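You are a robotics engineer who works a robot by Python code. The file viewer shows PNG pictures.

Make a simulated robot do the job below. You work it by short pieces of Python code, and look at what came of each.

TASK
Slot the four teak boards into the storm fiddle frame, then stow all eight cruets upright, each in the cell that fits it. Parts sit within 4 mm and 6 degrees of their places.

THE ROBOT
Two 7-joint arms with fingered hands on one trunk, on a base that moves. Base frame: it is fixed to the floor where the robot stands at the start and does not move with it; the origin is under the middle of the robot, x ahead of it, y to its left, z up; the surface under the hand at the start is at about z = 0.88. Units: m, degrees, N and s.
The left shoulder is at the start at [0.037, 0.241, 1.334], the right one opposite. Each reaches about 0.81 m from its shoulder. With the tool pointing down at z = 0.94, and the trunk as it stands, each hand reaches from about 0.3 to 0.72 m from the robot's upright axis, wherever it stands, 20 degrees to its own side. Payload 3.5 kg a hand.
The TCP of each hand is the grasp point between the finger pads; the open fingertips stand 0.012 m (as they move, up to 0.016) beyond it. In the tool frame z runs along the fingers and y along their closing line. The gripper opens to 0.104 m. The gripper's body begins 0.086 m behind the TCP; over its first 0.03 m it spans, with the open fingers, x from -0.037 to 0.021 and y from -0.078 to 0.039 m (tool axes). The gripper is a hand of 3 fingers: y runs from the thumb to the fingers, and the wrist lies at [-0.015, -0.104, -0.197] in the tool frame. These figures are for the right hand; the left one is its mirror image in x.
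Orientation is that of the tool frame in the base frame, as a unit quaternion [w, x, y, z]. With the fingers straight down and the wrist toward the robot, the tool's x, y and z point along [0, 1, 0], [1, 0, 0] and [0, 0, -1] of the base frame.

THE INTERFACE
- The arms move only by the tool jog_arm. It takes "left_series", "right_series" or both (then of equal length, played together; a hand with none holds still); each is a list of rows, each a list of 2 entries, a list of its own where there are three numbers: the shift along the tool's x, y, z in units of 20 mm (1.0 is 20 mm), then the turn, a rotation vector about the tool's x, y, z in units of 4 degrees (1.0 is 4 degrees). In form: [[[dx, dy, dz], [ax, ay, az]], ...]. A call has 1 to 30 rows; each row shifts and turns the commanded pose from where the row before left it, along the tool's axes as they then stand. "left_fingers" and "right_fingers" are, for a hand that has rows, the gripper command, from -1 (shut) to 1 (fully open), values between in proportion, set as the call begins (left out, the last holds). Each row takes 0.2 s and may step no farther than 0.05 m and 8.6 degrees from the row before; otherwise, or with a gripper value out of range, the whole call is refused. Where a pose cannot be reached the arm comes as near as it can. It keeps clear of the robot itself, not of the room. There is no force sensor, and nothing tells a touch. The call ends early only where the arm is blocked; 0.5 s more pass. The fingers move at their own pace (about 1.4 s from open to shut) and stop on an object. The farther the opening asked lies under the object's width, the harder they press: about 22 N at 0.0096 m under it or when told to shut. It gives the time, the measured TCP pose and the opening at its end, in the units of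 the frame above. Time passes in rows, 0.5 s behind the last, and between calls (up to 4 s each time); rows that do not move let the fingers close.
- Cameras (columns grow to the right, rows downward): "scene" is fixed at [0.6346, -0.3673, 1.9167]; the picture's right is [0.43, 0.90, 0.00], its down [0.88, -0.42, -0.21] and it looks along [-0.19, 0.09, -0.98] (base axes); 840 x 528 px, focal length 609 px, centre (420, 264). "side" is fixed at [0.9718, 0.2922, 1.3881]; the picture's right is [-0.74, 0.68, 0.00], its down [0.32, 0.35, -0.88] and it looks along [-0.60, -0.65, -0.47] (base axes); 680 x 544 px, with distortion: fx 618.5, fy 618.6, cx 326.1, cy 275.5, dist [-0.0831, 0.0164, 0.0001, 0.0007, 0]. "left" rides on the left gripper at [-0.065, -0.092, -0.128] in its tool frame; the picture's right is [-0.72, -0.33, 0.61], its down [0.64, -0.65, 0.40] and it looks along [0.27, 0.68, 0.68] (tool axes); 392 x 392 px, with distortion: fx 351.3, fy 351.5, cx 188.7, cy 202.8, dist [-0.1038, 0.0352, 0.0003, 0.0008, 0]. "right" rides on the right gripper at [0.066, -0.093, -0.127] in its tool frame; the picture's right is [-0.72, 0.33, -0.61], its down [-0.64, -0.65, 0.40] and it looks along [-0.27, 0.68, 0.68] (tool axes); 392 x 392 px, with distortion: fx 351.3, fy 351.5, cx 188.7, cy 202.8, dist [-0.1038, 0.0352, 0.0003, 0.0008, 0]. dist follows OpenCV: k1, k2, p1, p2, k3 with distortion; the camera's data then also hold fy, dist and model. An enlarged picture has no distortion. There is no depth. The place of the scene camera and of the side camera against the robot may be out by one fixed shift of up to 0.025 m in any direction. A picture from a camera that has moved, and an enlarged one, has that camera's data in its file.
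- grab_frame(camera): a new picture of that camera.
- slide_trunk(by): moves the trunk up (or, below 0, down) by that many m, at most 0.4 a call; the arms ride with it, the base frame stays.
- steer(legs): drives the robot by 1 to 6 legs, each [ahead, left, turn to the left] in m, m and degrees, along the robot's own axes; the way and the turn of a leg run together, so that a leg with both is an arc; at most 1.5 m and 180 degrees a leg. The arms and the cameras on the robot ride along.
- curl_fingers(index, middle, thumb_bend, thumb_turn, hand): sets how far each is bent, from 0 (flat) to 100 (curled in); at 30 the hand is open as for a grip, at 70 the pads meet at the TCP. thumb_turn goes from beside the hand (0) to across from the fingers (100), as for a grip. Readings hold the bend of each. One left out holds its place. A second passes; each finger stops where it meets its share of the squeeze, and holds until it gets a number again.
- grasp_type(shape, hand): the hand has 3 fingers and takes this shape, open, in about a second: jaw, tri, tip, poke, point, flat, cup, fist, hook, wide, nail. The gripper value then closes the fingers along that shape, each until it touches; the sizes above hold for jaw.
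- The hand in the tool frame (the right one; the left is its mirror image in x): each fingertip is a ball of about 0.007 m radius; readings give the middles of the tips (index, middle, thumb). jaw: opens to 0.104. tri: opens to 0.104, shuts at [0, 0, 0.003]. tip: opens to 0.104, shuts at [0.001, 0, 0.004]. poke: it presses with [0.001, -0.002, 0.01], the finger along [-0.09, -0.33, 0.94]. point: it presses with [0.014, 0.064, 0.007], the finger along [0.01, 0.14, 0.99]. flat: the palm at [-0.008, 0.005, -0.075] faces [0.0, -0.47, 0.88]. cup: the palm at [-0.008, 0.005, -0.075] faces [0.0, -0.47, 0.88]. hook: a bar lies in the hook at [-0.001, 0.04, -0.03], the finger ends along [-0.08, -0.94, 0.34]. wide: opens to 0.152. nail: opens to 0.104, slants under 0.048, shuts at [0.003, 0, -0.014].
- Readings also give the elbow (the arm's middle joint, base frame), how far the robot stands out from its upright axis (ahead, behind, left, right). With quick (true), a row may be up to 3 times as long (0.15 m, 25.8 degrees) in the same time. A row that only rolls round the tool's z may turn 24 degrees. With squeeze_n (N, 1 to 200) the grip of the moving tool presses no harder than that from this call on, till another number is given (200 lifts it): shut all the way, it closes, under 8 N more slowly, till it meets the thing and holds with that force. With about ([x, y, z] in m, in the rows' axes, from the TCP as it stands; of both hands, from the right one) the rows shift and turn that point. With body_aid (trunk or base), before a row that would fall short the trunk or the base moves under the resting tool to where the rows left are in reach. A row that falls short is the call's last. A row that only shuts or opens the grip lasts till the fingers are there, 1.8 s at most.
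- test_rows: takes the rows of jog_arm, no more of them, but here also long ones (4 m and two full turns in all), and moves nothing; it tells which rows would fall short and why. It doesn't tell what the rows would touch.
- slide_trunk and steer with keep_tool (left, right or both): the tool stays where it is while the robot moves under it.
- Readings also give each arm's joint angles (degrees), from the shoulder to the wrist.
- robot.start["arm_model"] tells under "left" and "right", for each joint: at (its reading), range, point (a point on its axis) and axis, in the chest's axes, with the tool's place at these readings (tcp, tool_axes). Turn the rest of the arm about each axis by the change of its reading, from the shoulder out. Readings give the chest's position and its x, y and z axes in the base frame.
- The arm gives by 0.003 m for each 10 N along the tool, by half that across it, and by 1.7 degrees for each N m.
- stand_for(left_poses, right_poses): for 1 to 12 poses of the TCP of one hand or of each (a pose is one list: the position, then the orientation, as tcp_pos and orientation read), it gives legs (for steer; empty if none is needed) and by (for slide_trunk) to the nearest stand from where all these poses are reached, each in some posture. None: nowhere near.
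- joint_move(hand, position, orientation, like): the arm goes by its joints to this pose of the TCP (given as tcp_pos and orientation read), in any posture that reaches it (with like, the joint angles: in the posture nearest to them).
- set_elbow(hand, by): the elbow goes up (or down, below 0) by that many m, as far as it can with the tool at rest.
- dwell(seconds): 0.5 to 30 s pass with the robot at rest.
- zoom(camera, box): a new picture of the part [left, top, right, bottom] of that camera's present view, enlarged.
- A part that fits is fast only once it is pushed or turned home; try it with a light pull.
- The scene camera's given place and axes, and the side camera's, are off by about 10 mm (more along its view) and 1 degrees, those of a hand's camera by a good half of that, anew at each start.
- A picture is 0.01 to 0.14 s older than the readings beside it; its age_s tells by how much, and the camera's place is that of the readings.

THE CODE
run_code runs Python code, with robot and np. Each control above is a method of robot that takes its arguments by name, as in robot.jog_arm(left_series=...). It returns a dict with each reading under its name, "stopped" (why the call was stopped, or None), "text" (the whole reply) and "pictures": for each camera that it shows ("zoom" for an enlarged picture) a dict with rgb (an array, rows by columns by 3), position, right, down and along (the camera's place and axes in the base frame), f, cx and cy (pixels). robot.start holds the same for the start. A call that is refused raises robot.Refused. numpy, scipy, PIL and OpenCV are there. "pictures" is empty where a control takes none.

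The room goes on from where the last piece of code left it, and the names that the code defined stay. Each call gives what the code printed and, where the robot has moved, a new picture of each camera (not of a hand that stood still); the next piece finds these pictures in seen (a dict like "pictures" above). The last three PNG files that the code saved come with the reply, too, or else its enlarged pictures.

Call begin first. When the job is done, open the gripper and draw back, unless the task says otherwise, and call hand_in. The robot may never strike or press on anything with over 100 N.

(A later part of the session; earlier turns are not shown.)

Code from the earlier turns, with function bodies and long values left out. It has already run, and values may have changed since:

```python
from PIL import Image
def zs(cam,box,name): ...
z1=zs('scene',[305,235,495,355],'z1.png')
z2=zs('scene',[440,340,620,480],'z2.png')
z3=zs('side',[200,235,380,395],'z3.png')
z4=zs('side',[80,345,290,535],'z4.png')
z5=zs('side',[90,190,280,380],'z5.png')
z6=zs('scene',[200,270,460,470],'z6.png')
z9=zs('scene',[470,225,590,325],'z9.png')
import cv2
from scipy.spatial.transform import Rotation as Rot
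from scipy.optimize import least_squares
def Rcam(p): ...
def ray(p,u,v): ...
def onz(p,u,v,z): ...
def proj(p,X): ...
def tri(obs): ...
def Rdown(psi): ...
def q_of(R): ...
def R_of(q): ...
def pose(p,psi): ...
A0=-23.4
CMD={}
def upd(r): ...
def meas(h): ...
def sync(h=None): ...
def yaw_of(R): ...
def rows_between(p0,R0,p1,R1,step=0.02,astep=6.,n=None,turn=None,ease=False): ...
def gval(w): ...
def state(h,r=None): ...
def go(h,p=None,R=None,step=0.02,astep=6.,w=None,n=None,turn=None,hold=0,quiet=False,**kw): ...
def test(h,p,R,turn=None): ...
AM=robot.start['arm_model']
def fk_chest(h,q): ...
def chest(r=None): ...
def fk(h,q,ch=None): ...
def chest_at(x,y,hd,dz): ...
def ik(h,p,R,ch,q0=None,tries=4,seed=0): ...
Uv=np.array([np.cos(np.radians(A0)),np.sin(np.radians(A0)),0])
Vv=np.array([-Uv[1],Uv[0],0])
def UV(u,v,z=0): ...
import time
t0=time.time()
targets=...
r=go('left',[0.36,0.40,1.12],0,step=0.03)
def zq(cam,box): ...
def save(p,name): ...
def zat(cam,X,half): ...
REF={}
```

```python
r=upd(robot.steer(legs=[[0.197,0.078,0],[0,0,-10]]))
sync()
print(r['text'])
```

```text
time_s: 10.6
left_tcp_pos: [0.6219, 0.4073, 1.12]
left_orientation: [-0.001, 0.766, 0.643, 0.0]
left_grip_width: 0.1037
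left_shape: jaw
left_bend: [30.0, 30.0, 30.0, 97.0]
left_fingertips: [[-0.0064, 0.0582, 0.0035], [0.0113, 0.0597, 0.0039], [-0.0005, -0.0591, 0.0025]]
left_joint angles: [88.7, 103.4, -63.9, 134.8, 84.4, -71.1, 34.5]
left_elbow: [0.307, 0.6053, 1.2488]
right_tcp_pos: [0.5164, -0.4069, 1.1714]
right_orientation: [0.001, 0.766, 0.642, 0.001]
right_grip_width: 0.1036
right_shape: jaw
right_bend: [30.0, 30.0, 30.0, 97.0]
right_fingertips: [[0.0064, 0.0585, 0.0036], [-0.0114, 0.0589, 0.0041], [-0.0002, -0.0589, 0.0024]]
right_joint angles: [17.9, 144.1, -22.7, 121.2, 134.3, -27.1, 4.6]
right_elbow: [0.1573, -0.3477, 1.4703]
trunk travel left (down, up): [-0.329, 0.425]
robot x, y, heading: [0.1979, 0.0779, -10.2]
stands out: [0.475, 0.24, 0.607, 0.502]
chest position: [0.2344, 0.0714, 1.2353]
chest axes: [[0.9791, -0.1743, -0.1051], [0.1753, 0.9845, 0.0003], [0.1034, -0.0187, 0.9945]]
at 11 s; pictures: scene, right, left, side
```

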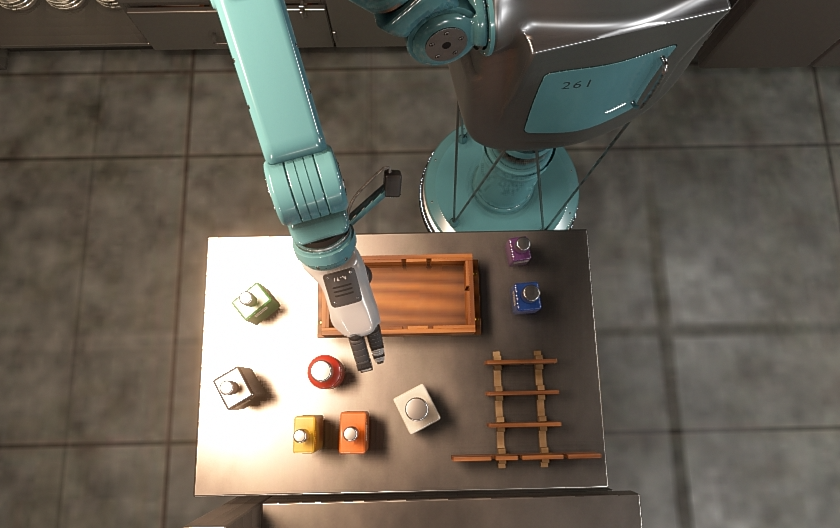

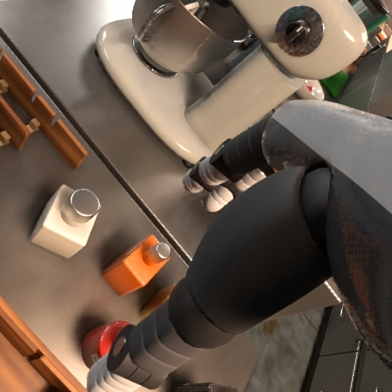

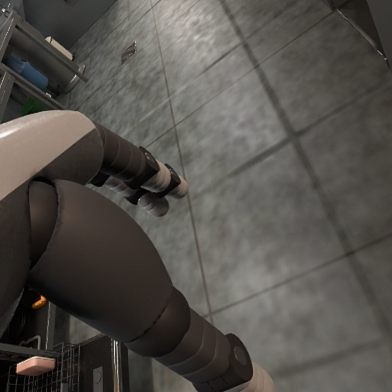

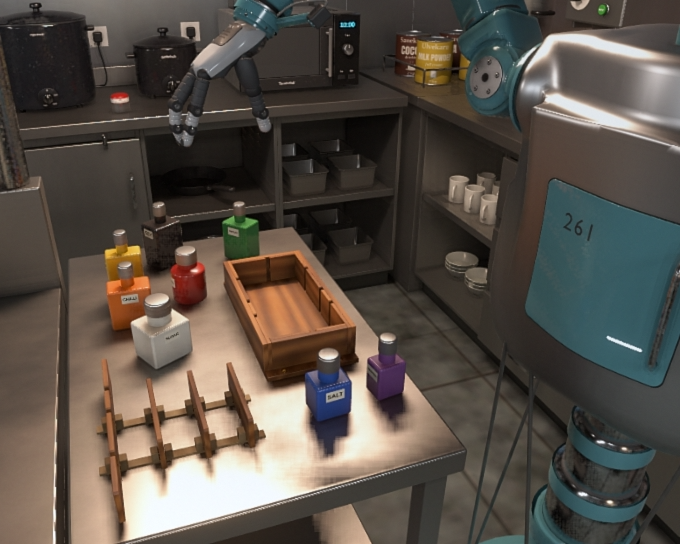

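```python
def jm(h,p,R,like=None):
    R=Rdown(R) if np.isscalar(R) else R
    a=dict(hand=h,position=[float(x) for x in p],orientation=q_of(R))
    if like is not None: a['like']=[float(x) for x in like]
    r=upd(robot.joint_move(**a)); CMD[h]=(np.array(p,float),R); state(h); return r
q,e,m=ik('right',np.array([0.553,-0.2,1.08]),Rdown(A0),chest(),q0=np.array([60,40,-60,90,50,-80,50.]));print(q,e,m)
q,e,m=ik('right',np.array([0.60,-0.33,1.10]),Rdown(10),chest(),q0=np.array([60,40,-60,90,50,-80,50.]));print(q,e,m)
r=jm('right',[0.60,-0.33,1.10],10,like=q)
def hand_zooms(h='right',pt=(0,0,-0.06),hs=70,hd=70):
    p,R=meas(h); X=p+R@np.array(pt)
    return zat('scene',X,hs),zat('side',X,hd)
a,b=hand_zooms();save(a,'a.png');save(b,'b.png')
```

```text
[105.5871  56.8258 -88.9095 142.1776  63.6284 -96.4658  96.2123] 0.08589554161336381 1.8223997887473615
[ 62.2426  72.9605 -37.5913 116.8711  78.4296 -76.7296  18.5472] 0.0009697297853310227 27.128888875099932
right t 13.4 pos [ 0.6006 -0.3299  1.1009] yaw 9.82 tilt [0.32 0.03] err mm [0.6 0.1 0.9] w 0.1036 J [61.7, 72.6, -36.3, 116.8, 78.6, -77.4, 18.7] stopped None
at 13 s; pictures: scene, right, side, a.png, b.png
```

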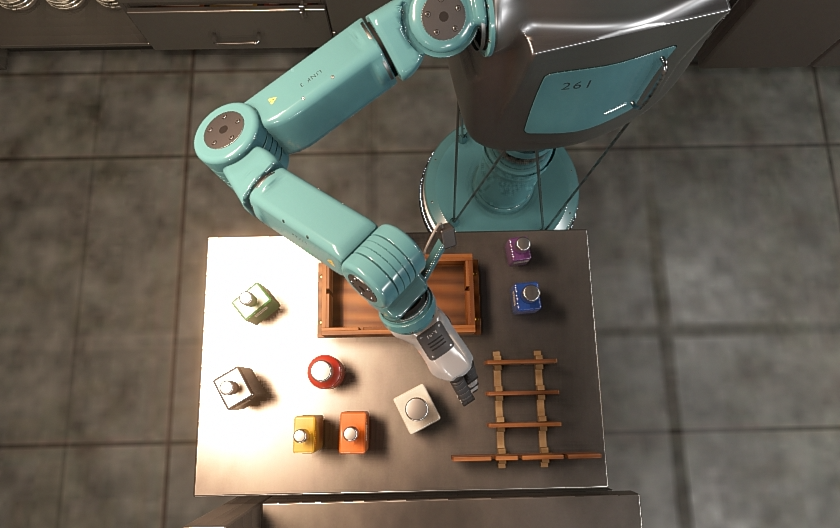

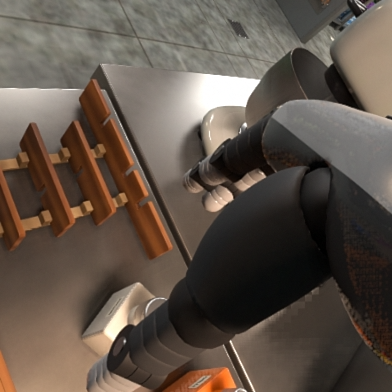

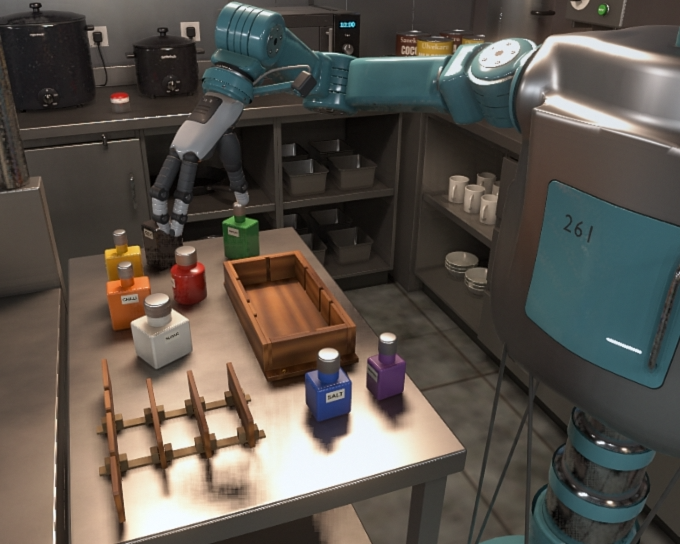

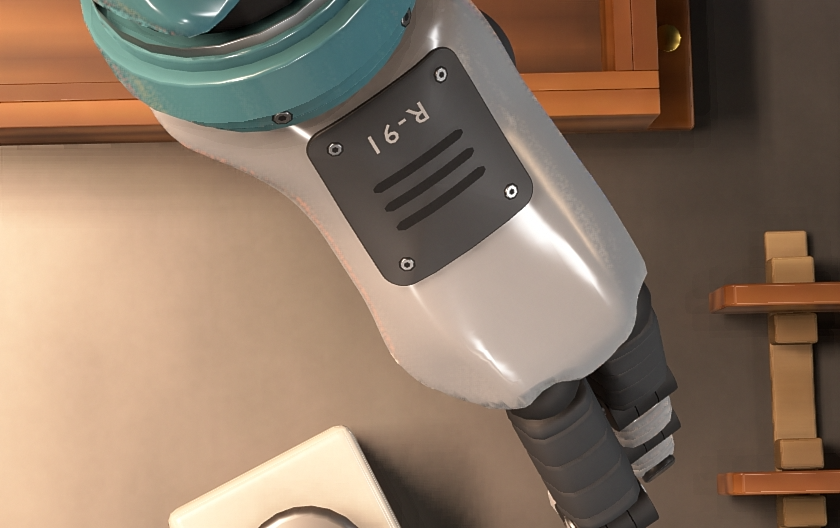

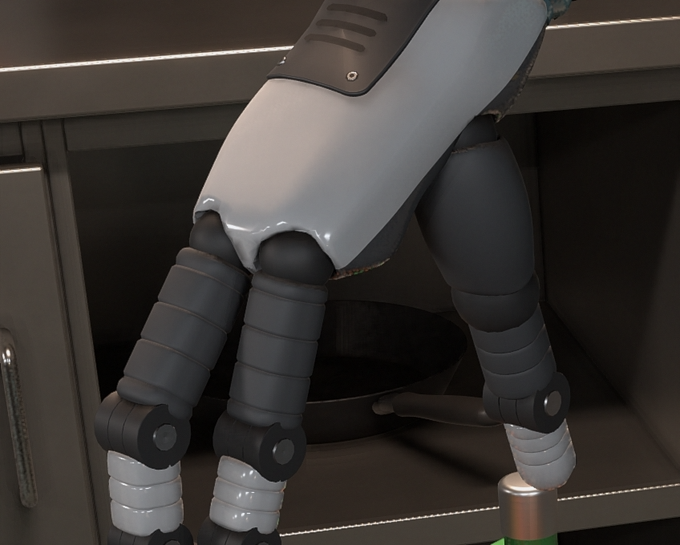

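```python
X,e=tri([(a,511,191),(b,352,76)]);p,R=meas('right');print(X,e,R.T@(X-p))
PL=R.T@(X-p)+np.array([-0.012,-0.008,-0.01])
CAL=[]
def capture():
    r=upd(robot.dwell(seconds=0.5))
    p,R=meas('right'); X=p+R@PL
    d=dict(p=p,R=R,J=r['right_joint angles'],sc=zat('scene',X,70),sd=zat('side',X,57),hand=robot.grab_frame(camera='right')['pictures']['right'],hz=zq('right',[0,30,230,260]),hz2=zq('right',[0,162,230,392]))
    CAL.append(d); return d
capture()
for p,ps_ in [([0.58,-0.34,1.06],45),([0.70,-0.36,1.07],60),([0.47,-0.50,1.08],70),([0.56,-0.46,1.06],110)]:
    test('right',p,ps_)
    go('right',p,ps_,step=0.025,astep=7); capture()
def sheet(ims,name,cols=3,scale=1.0):
    ims=[cv2.resize(i,None,fx=scale,fy=scale,interpolation=cv2.INTER_AREA) if scale!=1 else i for i in ims]
    H=max(i.shape[0] for i in ims);W=max(i.shape[1] for i in ims);rows=(len(ims)+cols-1)//cols
    o=np.zeros((rows*H,cols*W,3),np.uint8)
    for k,i in enumerate(ims): o[(k//cols)*H:(k//cols)*H+i.shape[0],(k%cols)*W:(k%cols)*W+i.shape[1]]=i
    save(o,name)
sheet([c['sc']['rgb'] for c in CAL],'a.png',3,0.5);sheet([c['sd']['rgb'] for c in CAL],'b.png',3,0.5);sheet([c['hand']['rgb'] for c in CAL],'c.png',3)
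```

```text
[ 0.6004 -0.3125  1.214 ] [0.0027 0.0027] [ 0.0179  0.0028 -0.113 ]
every row is in reach
right fingertips at the last pose, as now bent (base frame): [[0.617, -0.295, 1.057], [0.629, -0.306, 1.056], [0.538, -0.382, 1.058]]
right t 15.3 pos [ 0.579  -0.3404  1.0608] yaw 45.08 tilt [ 0.27 -0.24] err mm [-1.  -0.4  0.8] w 0.1036 J [53.5, 74.1, -34.4, 105.3, 101.7, -73.9, -30.4] stopped None
every row is in reach
right fingertips at the last pose, as now bent (base frame): [[0.724, -0.306, 1.067], [0.739, -0.314, 1.066], [0.67, -0.411, 1.068]]
right t 17.3 pos [ 0.7006 -0.3604  1.0703] yaw 60.09 tilt [0.39 0.13] err mm [ 0.6 -0.4  0.3] w 0.1036 J [78.1, 43.6, -41.5, 57.9, 92.3, -94.5, -59.5] stopped None
every row is in reach
right fingertips at the last pose, as now bent (base frame): [[0.484, -0.443, 1.077], [0.5, -0.448, 1.076], [0.45, -0.555, 1.078]]
right t 20.5 pos [ 0.4695 -0.4999  1.0799] yaw 69.83 tilt [ 0.21 -0.15] err mm [-0.5  0.1 -0.1] w 0.1036 J [50.3, 84.3, -29.9, 74.7, 120.0, -101.7, -84.3] stopped None
every row is in reach
right fingertips at the last pose, as now bent (base frame): [[0.534, -0.408, 1.056], [0.55, -0.401, 1.055], [0.58, -0.516, 1.057]]
right t 22.7 pos [ 0.5598 -0.4617  1.0607] yaw 110.15 tilt [-0.04  0.23] err mm [-0.2 -1.7  0.7] w 0.1036 J [99.6, 56.7, -89.7, 47.7, 120.3, -115.7, -121.1] stopped None
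at 23 s; pictures: scene, right, side, a.png, b.png, c.png
```

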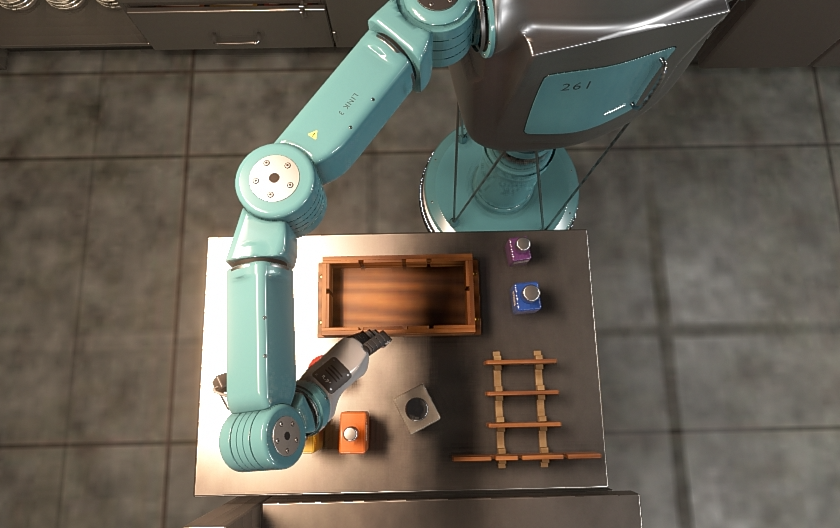

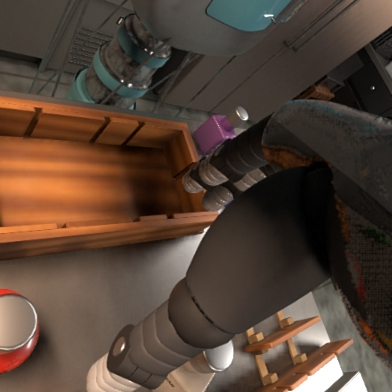

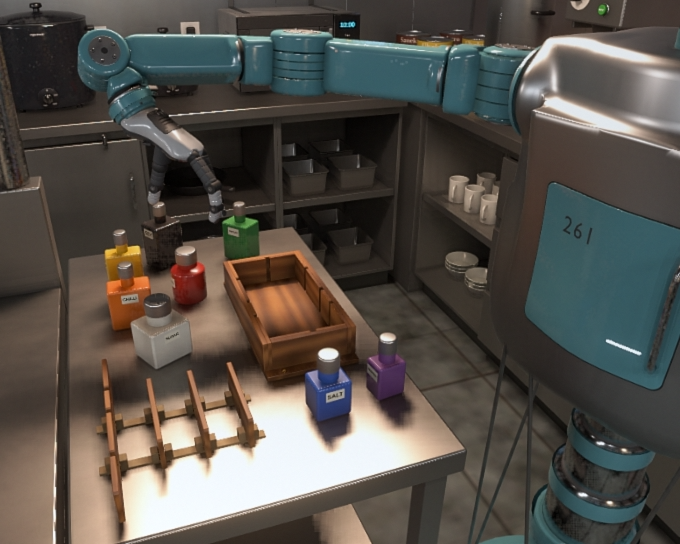

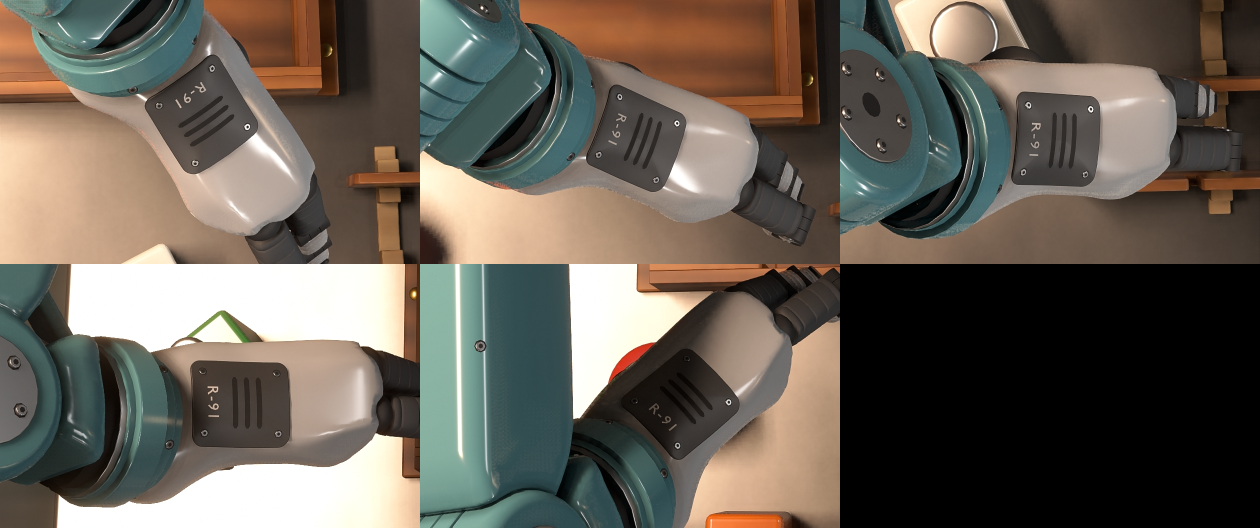

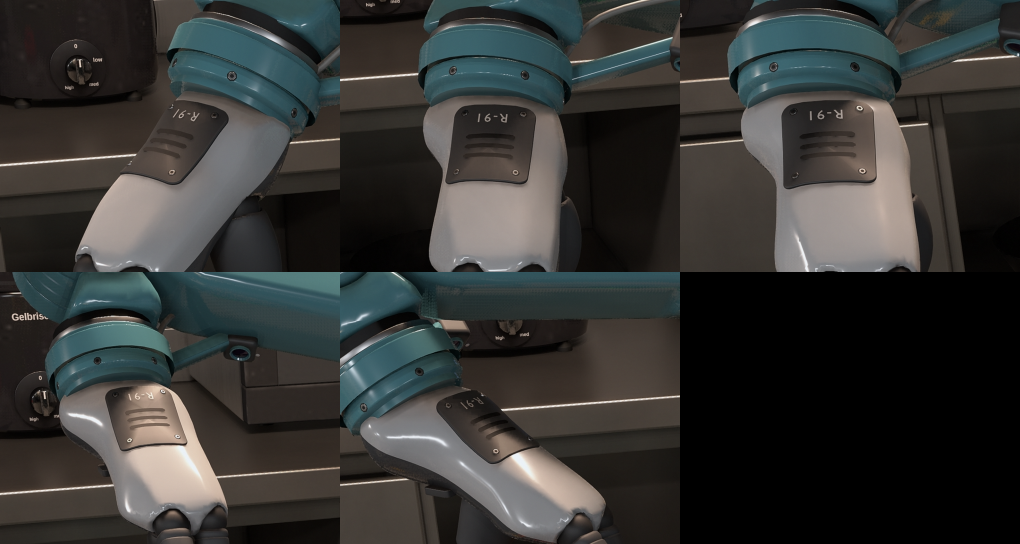

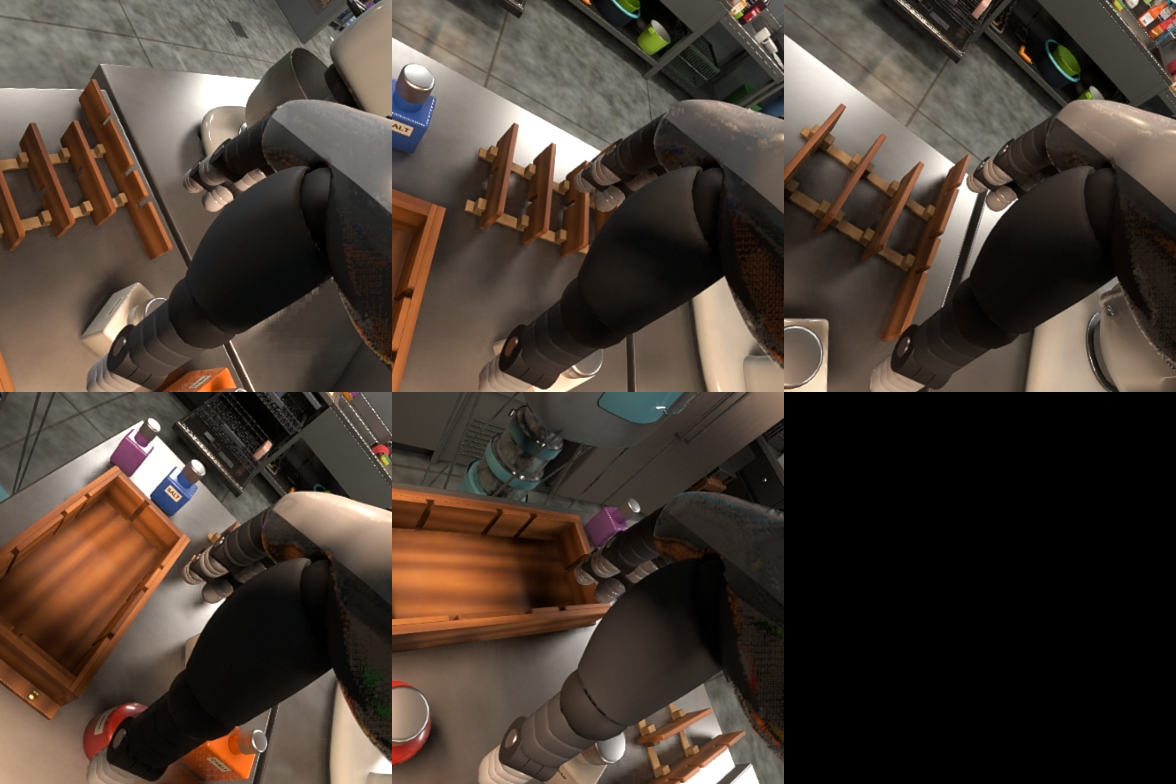

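```python
def Rt(psi,tx=0,ty=0): return Rdown(psi)@Rot.from_euler('xy',[tx,ty],degrees=True).as_matrix()
for p,R in [([0.49,-0.36,1.06],Rt(66)),([0.48,-0.32,1.0],Rt(66)),([0.52,-0.30,1.06],Rt(60,25,0)),([0.62,-0.17,1.07],Rt(40,-20,0)),([0.72,-0.20,1.0],Rt(20)),([0.64,-0.22,1.03],Rt(-15))]:
    test('right',p,R)
    r=go('right',p,R,step=0.025,astep=7)
    if r['stopped']: break
    capture()
sheet([c['sc']['rgb'] for c in CAL[5:]],'a.png',3,0.5);sheet([c['sd']['rgb'] for c in CAL[5:]],'b.png',3,0.5);sheet([c['hand']['rgb'] for c in CAL[5:]],'c.png',3)
```

```text
every row is in reach
right fingertips at the last pose, as now bent (base frame): [[0.508, -0.305, 1.057], [0.524, -0.311, 1.056], [0.466, -0.414, 1.058]]
right t 25.2 pos [ 0.4895 -0.3596  1.0589] yaw 66.10 tilt [-0.02 -0.11] err mm [-0.5  0.4 -1.1] w 0.1036 J [95.9, 91.2, -84.5, 109.1, 123.6, -75.5, -60.9] stopped None
every row is in reach
right fingertips at the last pose, as now bent (base frame): [[0.498, -0.265, 0.997], [0.514, -0.271, 0.996], [0.456, -0.374, 0.998]]
right t 26.6 pos [ 0.4793 -0.3203  0.9997] yaw 66.21 tilt [-0.02 -0.11] err mm [-0.7 -0.3 -0.3] w 0.1036 J [88.9, 92.2, -89.4, 118.1, 118.5, -62.0, -59.8] stopped None
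every row is in reach
right fingertips at the last pose, as now bent (base frame): [[0.54, -0.253, 1.033], [0.555, -0.261, 1.032], [0.493, -0.347, 1.083]]
right t 28.5 pos [ 0.5203 -0.3004  1.0611] yaw 59.79 tilt [-21.68  12.31] err mm [ 0.3 -0.4  1.1] w 0.1036 J [102.9, 70.3, -87.8, 117.3, 100.4, -85.5, -22.6] stopped None
every row is in reach
right fingertips at the last pose, as now bent (base frame): [[0.658, -0.13, 1.087], [0.67, -0.142, 1.087], [0.578, -0.206, 1.048]]
right t 31.3 pos [ 0.6197 -0.1709  1.0701] yaw 39.97 tilt [ 13.05 -15.37] err mm [-0.3 -0.9  0.1] w 0.1036 J [88.7, 71.4, -84.9, 126.1, 80.2, -33.2, 8.2] stopped None
every row is in reach
right fingertips at the last pose, as now bent (base frame): [[0.772, -0.175, 0.997], [0.779, -0.19, 0.996], [0.665, -0.22, 0.998]]
right t 33.4 pos [ 0.7192 -0.2004  1.0012] yaw 19.79 tilt [0.07 0.09] err mm [-0.8 -0.4  1.2] w 0.1036 J [91.6, 47.7, -90.3, 98.2, 71.0, -52.8, 26.3] stopped None
every row is in reach
right fingertips at the last pose, as now bent (base frame): [[0.697, -0.23, 1.027], [0.694, -0.246, 1.026], [0.583, -0.205, 1.028]]
right t 35.3 pos [ 0.6403 -0.2213  1.03  ] yaw -15.11 tilt [-0.04 -0.32] err mm [ 0.3 -1.3  0. ] w 0.1036 J [94.3, 55.0, -89.4, 123.6, 52.7, -80.2, 77.0] stopped None
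at 36 s; pictures: scene, right, side, a.png, b.png, c.png
```

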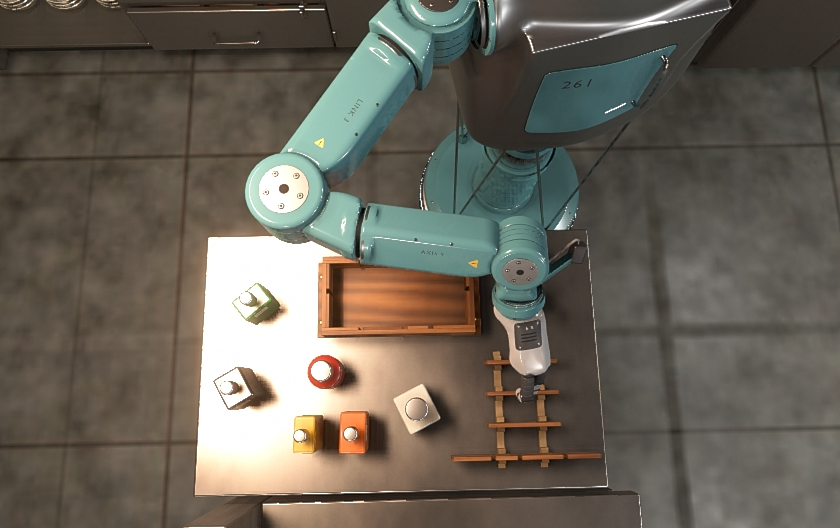

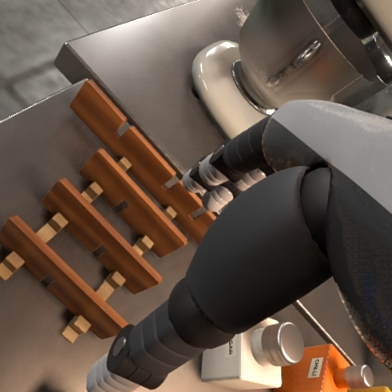

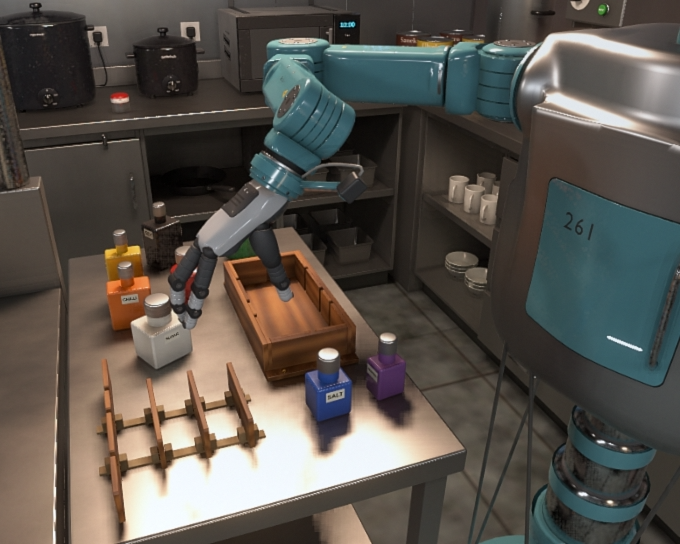

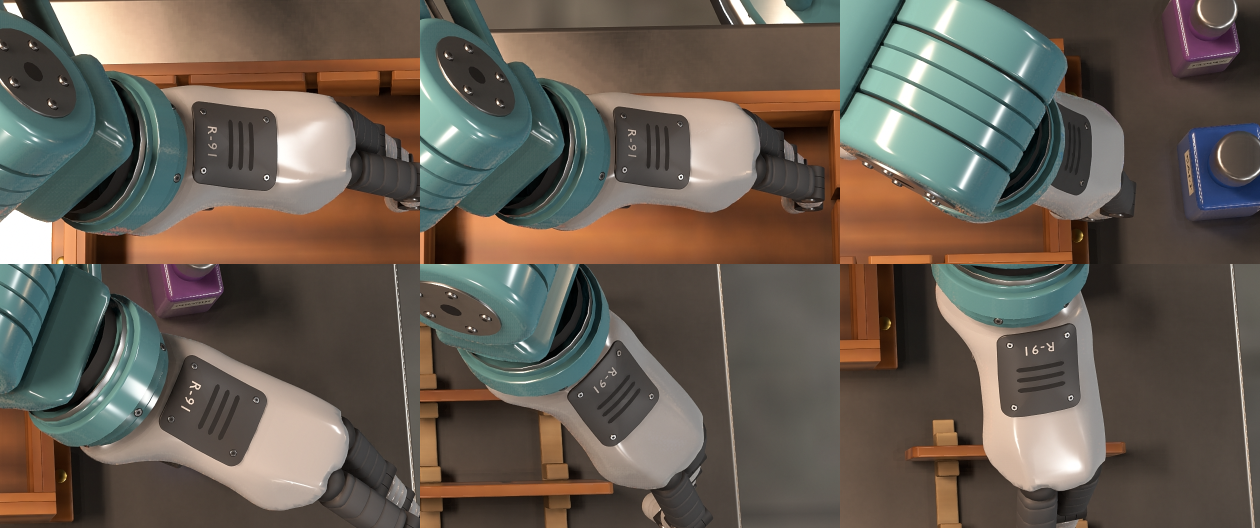

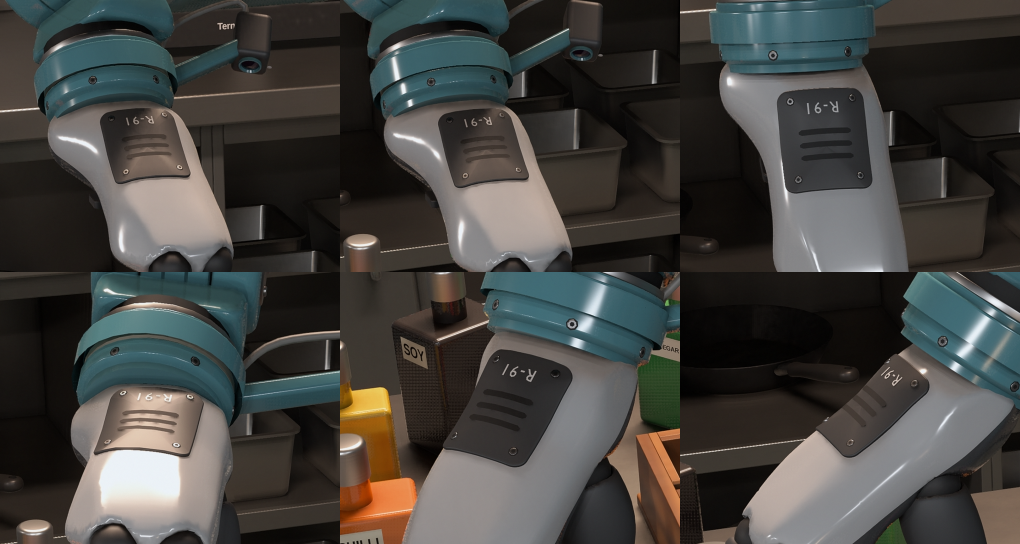

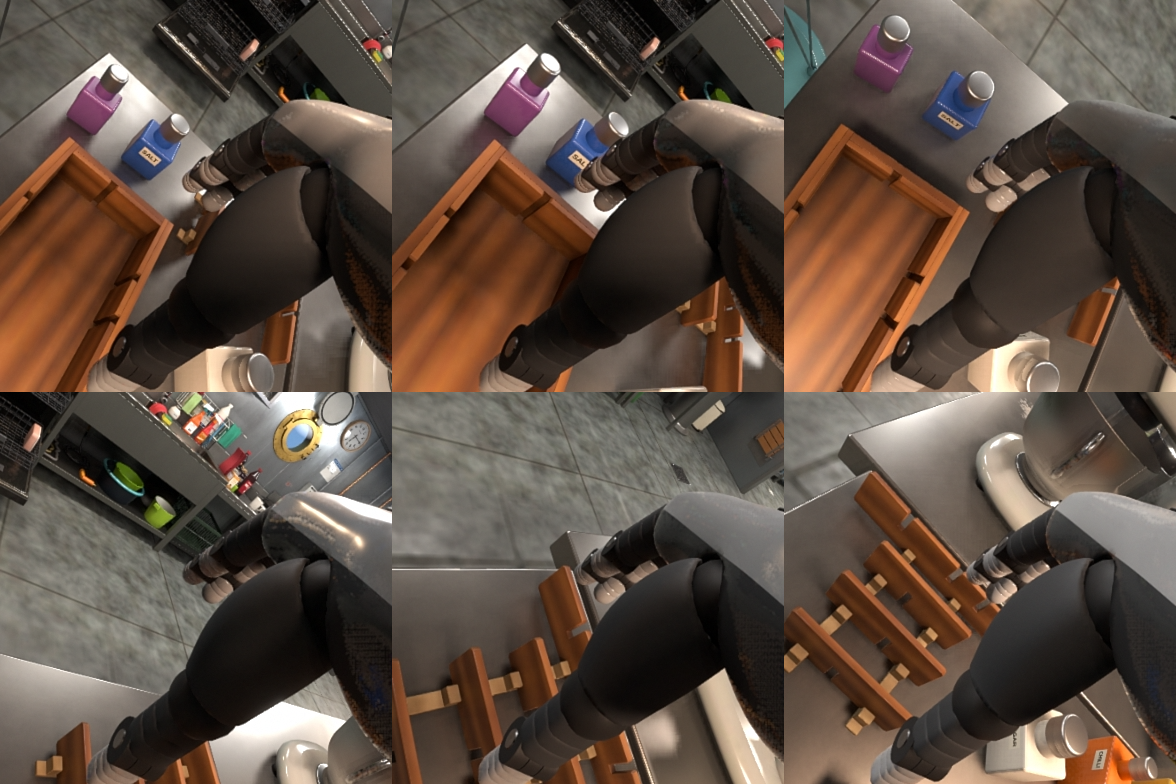

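```python
SC={0:[(212,68),(159,106),(248,127),(195,163)],1:[(619,97),(599,154),(677,123),(655,179)],2:[(1027,103),(1023,172),(1090,108),(1087,175)],3:[(203,371),(204,433),(276,372),(279,434)],4:[(636,401),(678,445),(688,359),(729,402)],
5:[(203,111),(203,174),(268,119),(268,179)],6:[(624,116),(624,171),(682,123),(681,177)],8:[(193,366),(171,425),(256,399),(232,455)],9:[(616,350),(577,396),(650,394),(612,436)],10:[(1067,333),(1010,345),(1072,398),(1013,407)]}
SD={0:[(214,116),None,(172,172),None],1:[(525,116),(464,114),(517,173),(457,171)],2:[(859,108),(794,111),(862,171),(794,177)],3:[(163,391),(116,394),(177,437),(129,440)],4:[None,(450,404),None,(496,451)],
5:[(164,114),(110,119),(179,166),(125,172)],6:[(503,116),(449,119),(517,170),(464,175)],7:[(851,98),(790,101),(859,174),(798,179)],8:[(190,397),(123,393),(177,444),(108,440)],9:[(555,373),(499,359),(513,451),(454,435)],10:[(915,384),None,(851,442),None]}
OBS=[];crops=[]
for key,D,(tw,th) in (('sc',SC,(420,264)),('sd',SD,(340,272))):
    for i,l in D.items():
        im=CAL[i][key]['rgb']; g=cv2.GaussianBlur(im.astype(np.float32).mean(2),(0,0),0.7)
        for k,uv in enumerate(l):
            if uv is None: continue
            u=(uv[0]%tw)*2+0.5;v=(uv[1]%th)*2+0.5
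            # point symmetry search
            best=None
            yy,xx=np.mgrid[-8:9,-8:9];mk=(xx**2+yy**2<=64)
            for du in np.arange(-3,3.1,0.25):
                for dv in np.arange(-3,3.1,0.25):
                    P=np.log(cv2.getRectSubPix(g,(17,17),(u+du,v+dv))+10); s=np.var((P-P[::-1,::-1])[mk])/np.var(P[mk])
                    if best is None or s<best[0]: best=(s,u+du,v+dv)
            OBS.append((key,i,k,best[1]+0.5,best[2]+0.5,best[0]))
            c=cv2.resize(cv2.getRectSubPix(im,(25,25),(best[1],best[2])),None,fx=3,fy=3);cv2.circle(c,(37,37),1,(255,0,0),-1);crops.append(c)
sheet(crops,'a.png',12)
def corr(p,d):
    q=dict(p); Rm=Rot.from_rotvec(d[3:6]).as_matrix()
    q['position']=np.array(p['position'])+d[:3]
    for k in ('right','down','along'): q[k]=Rm@p[k]
    return q
def resid(x):
    out=[];pts=x[12:24].reshape(4,3);dp=x[24:].reshape(-1,6)
    for key,i,k,u,v,s in OBS:
        c=CAL[i]; p=corr(c[key],x[:6] if key=='sc' else x[6:12])
        X=c['p']+dp[i,:3]+Rot.from_rotvec(dp[i,3:]).as_matrix()@c['R']@pts[k]
        out+=list((proj(p,X)[0]-[u,v])/1.0)
    out+=list(x[0:3]/0.02)+list(x[3:6]/0.02)+list(x[6:9]/0.02)+list(x[9:12]/0.02)
    out+=list((dp[:,:3]/0.0004).ravel())+list((dp[:,3:]/0.002).ravel())
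    return np.array(out)
x0=np.r_[np.zeros(12),np.tile(PL,4),np.zeros(6*len(CAL))]
o=least_squares(resid,x0,loss='soft_l1',x_scale=0.001)
x=o.x;print(x[:3],np.degrees(x[3:6]),x[6:9],np.degrees(x[9:12]));print(x[12:24].reshape(4,3))
print(np.c_[x[24:].reshape(-1,6)[:,:3]*1000,np.degrees(x[24:].reshape(-1,6)[:,3:])].round(2))
rr=resid(x)[:2*len(OBS)];print('rms',rr.std(),np.abs(rr).max())
cov=np.linalg.inv(o.jac.T@o.jac);print(np.sqrt(np.diag(cov))[:12])
```

```text
[ 0.0052 -0.0167  0.0121] [0.0797 0.0771 1.2439] [ 0.0072 -0.008   0.0038] [ 0.2819  0.1937 -0.3601]
[[ 0.0035 -0.0243 -0.1308]
 [-0.0213 -0.0237 -0.131 ]
 [ 0.0036  0.001  -0.113 ]
 [-0.0212  0.0011 -0.113 ]]
[[-0.11 -0.02 -0.34  0.   -0.03 -0.01]
 [ 0.44  0.17 -0.39 -0.02  0.03  0.  ]
 [-0.38 -0.1   0.79 -0.01 -0.03  0.01]
 [ 0.09 -0.34  0.18  0.01  0.   -0.09]
 [-0.17  0.01 -0.32  0.   -0.01  0.03]
 [ 0.2   0.11  0.86  0.02  0.04  0.01]
 [ 0.22 -0.23 -0.2   0.03  0.   -0.02]
 [-0.16  0.22 -0.22 -0.03  0.01  0.03]
 [ 0.03  0.16  0.23 -0.07  0.02 -0.02]
 [-0.08 -0.34 -0.4   0.11 -0.02  0.03]
 [-0.03  0.28  0.76 -0.04  0.01 -0.  ]]
rms 1.589234814130572 7.954075257876809
[0.0025 0.0029 0.0019 0.0037 0.0033 0.0018 0.0017 0.0015 0.0019 0.0021 0.0027 0.0019]
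at 36 s; pictures: a.png
```

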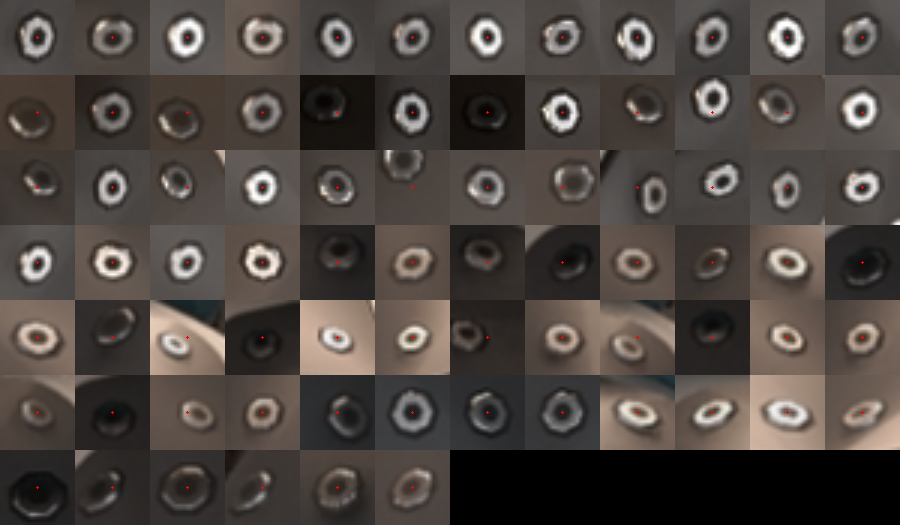

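```python
fix={12:(-7,9),14:(-8,9),16:(-12,-11),18:(-4,-1),20:(8,-7),21:(1,-14),22:(-10,-8),24:(4,-7),26:(-11,-6),29:(-8,-27),31:(11,-5),32:(17,8),33:(9,-6),34:(-1,3),40:(3,-11),42:(-4,-9),43:(9,0),49:(5,-12),50:(-12,7),51:(0,7),54:(-20,-3),56:(-8,10),57:(0,-9),61:(1,6),62:(10,2),64:(9,4),72:(1,7),73:(-11,5),75:(-7,4)}
for j,(dx,dy) in fix.items():
    key,i,k,u,v,s=OBS[j];OBS[j]=(key,i,k,u+dx/3,v+dy/3,s)
o=least_squares(resid,x,loss='soft_l1',x_scale=0.001)
x=o.x;print(x[:3],np.degrees(x[3:6]),x[6:9],np.degrees(x[9:12]));print(x[12:24].reshape(4,3))
print(np.c_[x[24:].reshape(-1,6)[:,:3]*1000,np.degrees(x[24:].reshape(-1,6)[:,3:])].round(2))
rr=resid(x)[:2*len(OBS)];print('rms',rr.std(),np.abs(rr).max())
DC={'scene':x[:6].copy(),'side':x[6:12].copy()};XCAL=x.copy()
def C(p):
    return corr(p,DC['scene'] if abs(p['position'][2]-1.9167)<1e-3 else DC['side'])
for a_,b_ in [((79,96),(372,53)),((738,82),(564,309)),((751,408),(250,372)),((75,422),(114,91))]:
    print(tri([(C(z1),*a_),(C(z3),*b_)]))
for n,a_,b_ in [('green',(197,73),(497,43)),('soy',(147,311),(267,44)),('yellow',(340,438),(154,122)),('orange',(474,432),(169,215)),('red',(395,266),(344,173)),('white',(649,367),(262,313))]:
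    print(n,tri([(C(z6),*a_),(C(z5),*b_)]))
go('right',[0.50,-0.62,1.15],10,step=0.03)
REF['sc_fL']=zq('scene',[300,252,440,340]);REF['sc_fR']=zq('scene',[360,250,500,338])
REF['sd_fF']=zq('side',[215,240,329,331]);REF['sd_fN']=zq('side',[248,295,362,386])
save(REF['sc_fL'],'a.png');save(REF['sd_fF'],'b.png');save(REF['sd_fN'],'c.png')
```

```text
[ 0.004  -0.0178  0.0111] [ 0.1644 -0.0207  1.2314] [ 0.0075 -0.0084  0.0033] [ 0.266   0.2641 -0.3735]
[[ 0.0034 -0.0241 -0.1312]
 [-0.0213 -0.0236 -0.1314]
 [ 0.0035  0.0009 -0.1133]
 [-0.0212  0.0012 -0.1134]]
[[-0.19 -0.05 -0.29  0.01 -0.04 -0.01]
 [ 0.37  0.18 -0.36 -0.01  0.04  0.  ]
 [-0.59 -0.14  0.68  0.01 -0.04  0.02]
 [ 0.26 -0.29  0.07  0.05  0.03 -0.01]
 [-0.18  0.01 -0.19 -0.   -0.02  0.  ]
 [ 0.16  0.1   0.95 -0.01  0.01  0.  ]
 [ 0.15 -0.17 -0.17  0.03  0.02 -0.  ]
 [-0.17  0.21 -0.13 -0.03 -0.    0.03]
 [ 0.01  0.14  0.17 -0.06  0.01 -0.02]
 [ 0.04 -0.28 -0.64  0.05  0.01 -0.01]
 [-0.01  0.26  0.67 -0.03  0.    0.  ]]
rms 0.3170514285230974 1.275183761319795
(array([ 0.363 , -0.4385,  0.9279]), array([0., 0.]))
(array([ 0.4615, -0.2062,  0.9293]), array([0.0001, 0.0001]))
(array([ 0.5789, -0.2564,  0.9286]), array([0.003, 0.003]))
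(array([ 0.4808, -0.4884,  0.9287]), array([0.0031, 0.0031]))
green (array([ 0.3892, -0.571 ,  0.9804]), array([0.0001, 0.0001]))
soy (array([ 0.5085, -0.6435,  0.9902]), array([0.0003, 0.0003]))
yellow (array([ 0.6189, -0.5677,  0.997 ]), array([0.0001, 0.0001]))
orange (array([ 0.6471, -0.501 ,  0.9755]), array([0.0002, 0.0002]))
red (array([ 0.5405, -0.5086,  0.9618]), array([0.0001, 0.0001]))
white (array([ 0.655 , -0.395 ,  0.9663]), array([0.0001, 0.0001]))
right t 39.3 pos [ 0.4988 -0.6211  1.15  ] yaw 10.07 tilt [ 0.19 -0.31] err mm [-1.2 -1.1  0. ] w 0.1036 J [100.0, 84.9, -68.3, 59.3, 103.5, -85.8, -43.9] stopped None
at 39 s; pictures: scene, right, side, a.png, b.png, c.png
```

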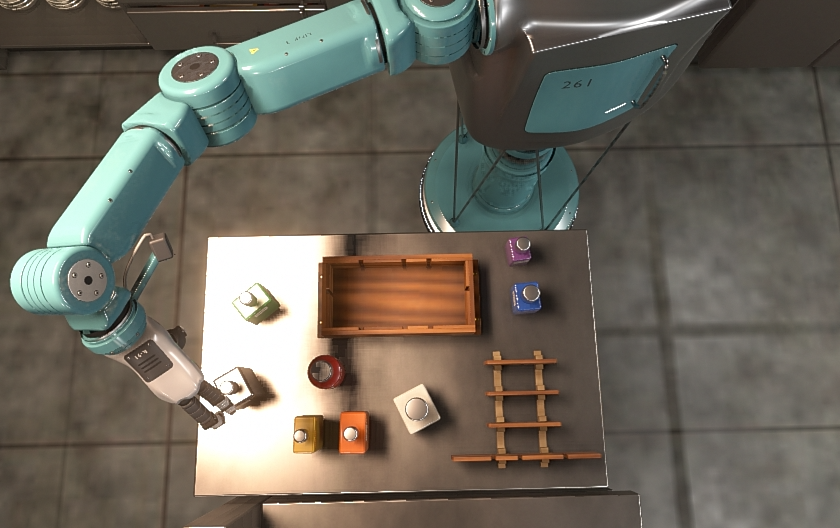

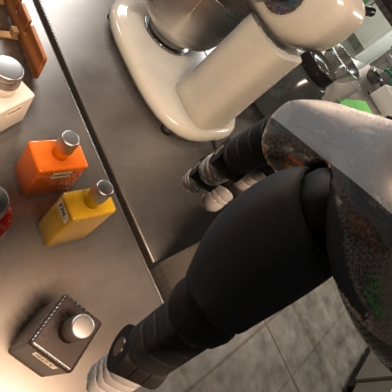

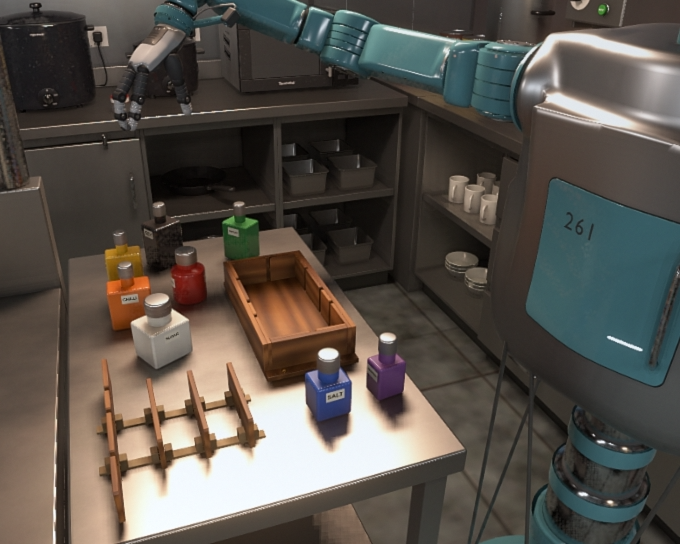

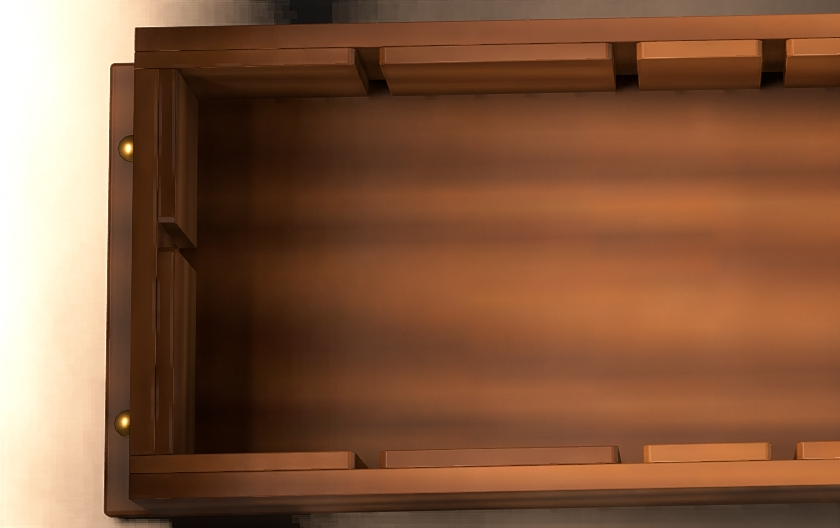

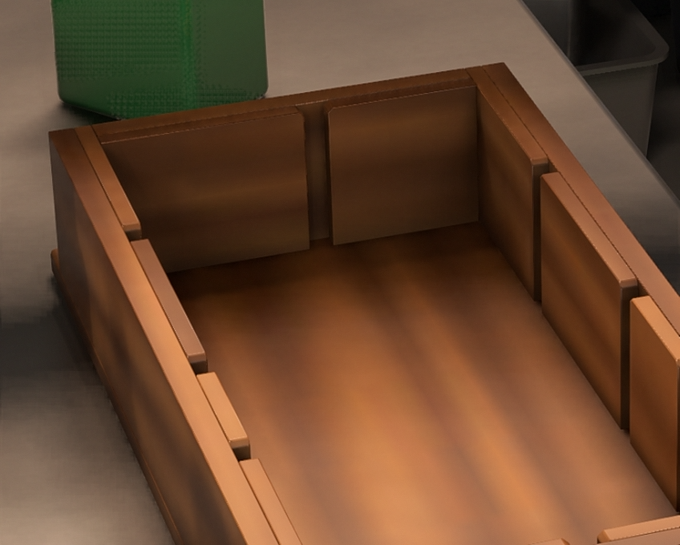

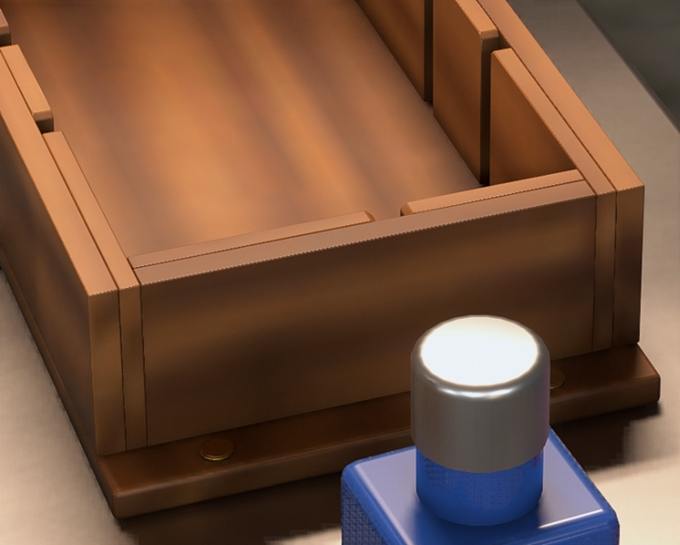

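```python
cs=[]
for a_,b_ in [((79.5,95.5),(372,53)),((738,82),(564,309)),((751,426.5),(250,372)),((75,440),(114,91))]:
    X,e=tri([(C(z1),*a_),(C(z3),*b_)]);cs.append(X);print(X,e)
cs=np.array(cs);ZT=cs[:,2].mean()
cs=np.array([onz(C(z1),*a_,ZT) for a_ in [(79.5,95.5),(738,82),(751,426.5),(75,440)]])
FC=cs.mean(0);FC[2]=0
vv=(cs[1]-cs[0]+cs[2]-cs[3]);uu=(cs[3]-cs[0]+cs[2]-cs[1])
print(ZT,FC,np.linalg.norm(vv)/2,np.linalg.norm(uu)/2,np.degrees(np.arctan2(vv[1],vv[0]))-90,np.degrees(np.arctan2(uu[1],uu[0])))
A0=np.degrees(np.arctan2(vv[1],vv[0]))-90
Uv=np.array([np.cos(np.radians(A0)),np.sin(np.radians(A0)),0]);Vv=np.array([-Uv[1],Uv[0],0]);Zv=np.array([0,0,1.])
def F(u,v,z): return FC+(u*Uv+v*Vv+z*Zv)/1000   # mm in frame coords
def toF(X): X=np.array(X)-FC; return np.array([X@Uv,X@Vv,X[2]])*1000
def rect(p,O,ex,ey,xr,yr,s=5,grid=10,name=None):
    # picture of the plane O+x*ex+y*ey (mm), x to the right, y downward
    xs=xr[0]+(np.arange(int((xr[1]-xr[0])*s))+.5)/s; ys=yr[0]+(np.arange(int((yr[1]-yr[0])*s))+.5)/s
    XX,YY=np.meshgrid(xs,ys); P=O+(XX[...,None]*ex+YY[...,None]*ey)/1000
    uv=proj(p,P.reshape(-1,3)).reshape(XX.shape+(2,)).astype(np.float32)-0.5
    im=cv2.remap(p['rgb'],uv[...,0],uv[...,1],cv2.INTER_CUBIC)
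    if grid:
        for x_ in np.arange(np.ceil(xr[0]/grid)*grid,xr[1],grid):
            X=int((x_-xr[0])*s);cv2.line(im,(X,0),(X,8),(0,255,255),1);cv2.putText(im,'%d'%x_,(X-12,20),0,0.35,(0,255,255),1)
        for y_ in np.arange(np.ceil(yr[0]/grid)*grid,yr[1],grid):
            Y=int((y_-yr[0])*s);cv2.line(im,(0,Y),(8,Y),(0,255,255),1);cv2.putText(im,'%d'%y_,(10,Y+4),0,0.35,(0,255,255),1)
    if name: save(im,name)
    return im
ZTm=ZT*1000
rect(C(z1),F(0,0,ZTm),Vv,Uv,(-140,140),(-75,75),5,name='a.png')
for nm,a_,b_ in [('L right',(688,437),(148,418)),('L left',(130,450),(118,42)),('S1 r',(520,78),(531,205)),('S1 l',(255,85),(470,50))]:
    X,e=tri([(C(z2),*a_),(C(z4),*b_)]);print(nm,toF(X),e)
print('floor',[ (toF(tri([(C(z1),*a_),(C(REF['sd_fF']),*b_)])[0])) for a_,b_ in [((121,262),(309,248))]])
```

```text
[ 0.3631 -0.4383  0.928 ] [0.0001 0.0001]
[ 0.4615 -0.2062  0.9293] [0.0001 0.0001]
[ 0.5822 -0.2575  0.9288] [0.0005 0.0005]
[ 0.4841 -0.4893  0.9288] [0.0002 0.0002]
0.928718197741874 [ 0.4728 -0.3478  0.    ] 0.25185981753156417 0.13170397893401334 -22.95410610230782 -23.015987644436784
L right [264.9169 316.8655 925.1712] [0.0001 0.0001]
L left [265.3403  83.3016 923.5099] [0.0001 0.0001]
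S1 r [114.8709 256.6202 925.8193] [0.0003 0.0003]
S1 l [115.2218 142.3772 922.8411] [0.0004 0.0004]
floor [array([  -6.1228, -115.9782,  884.4772])]
at 39 s; pictures: a.png
```

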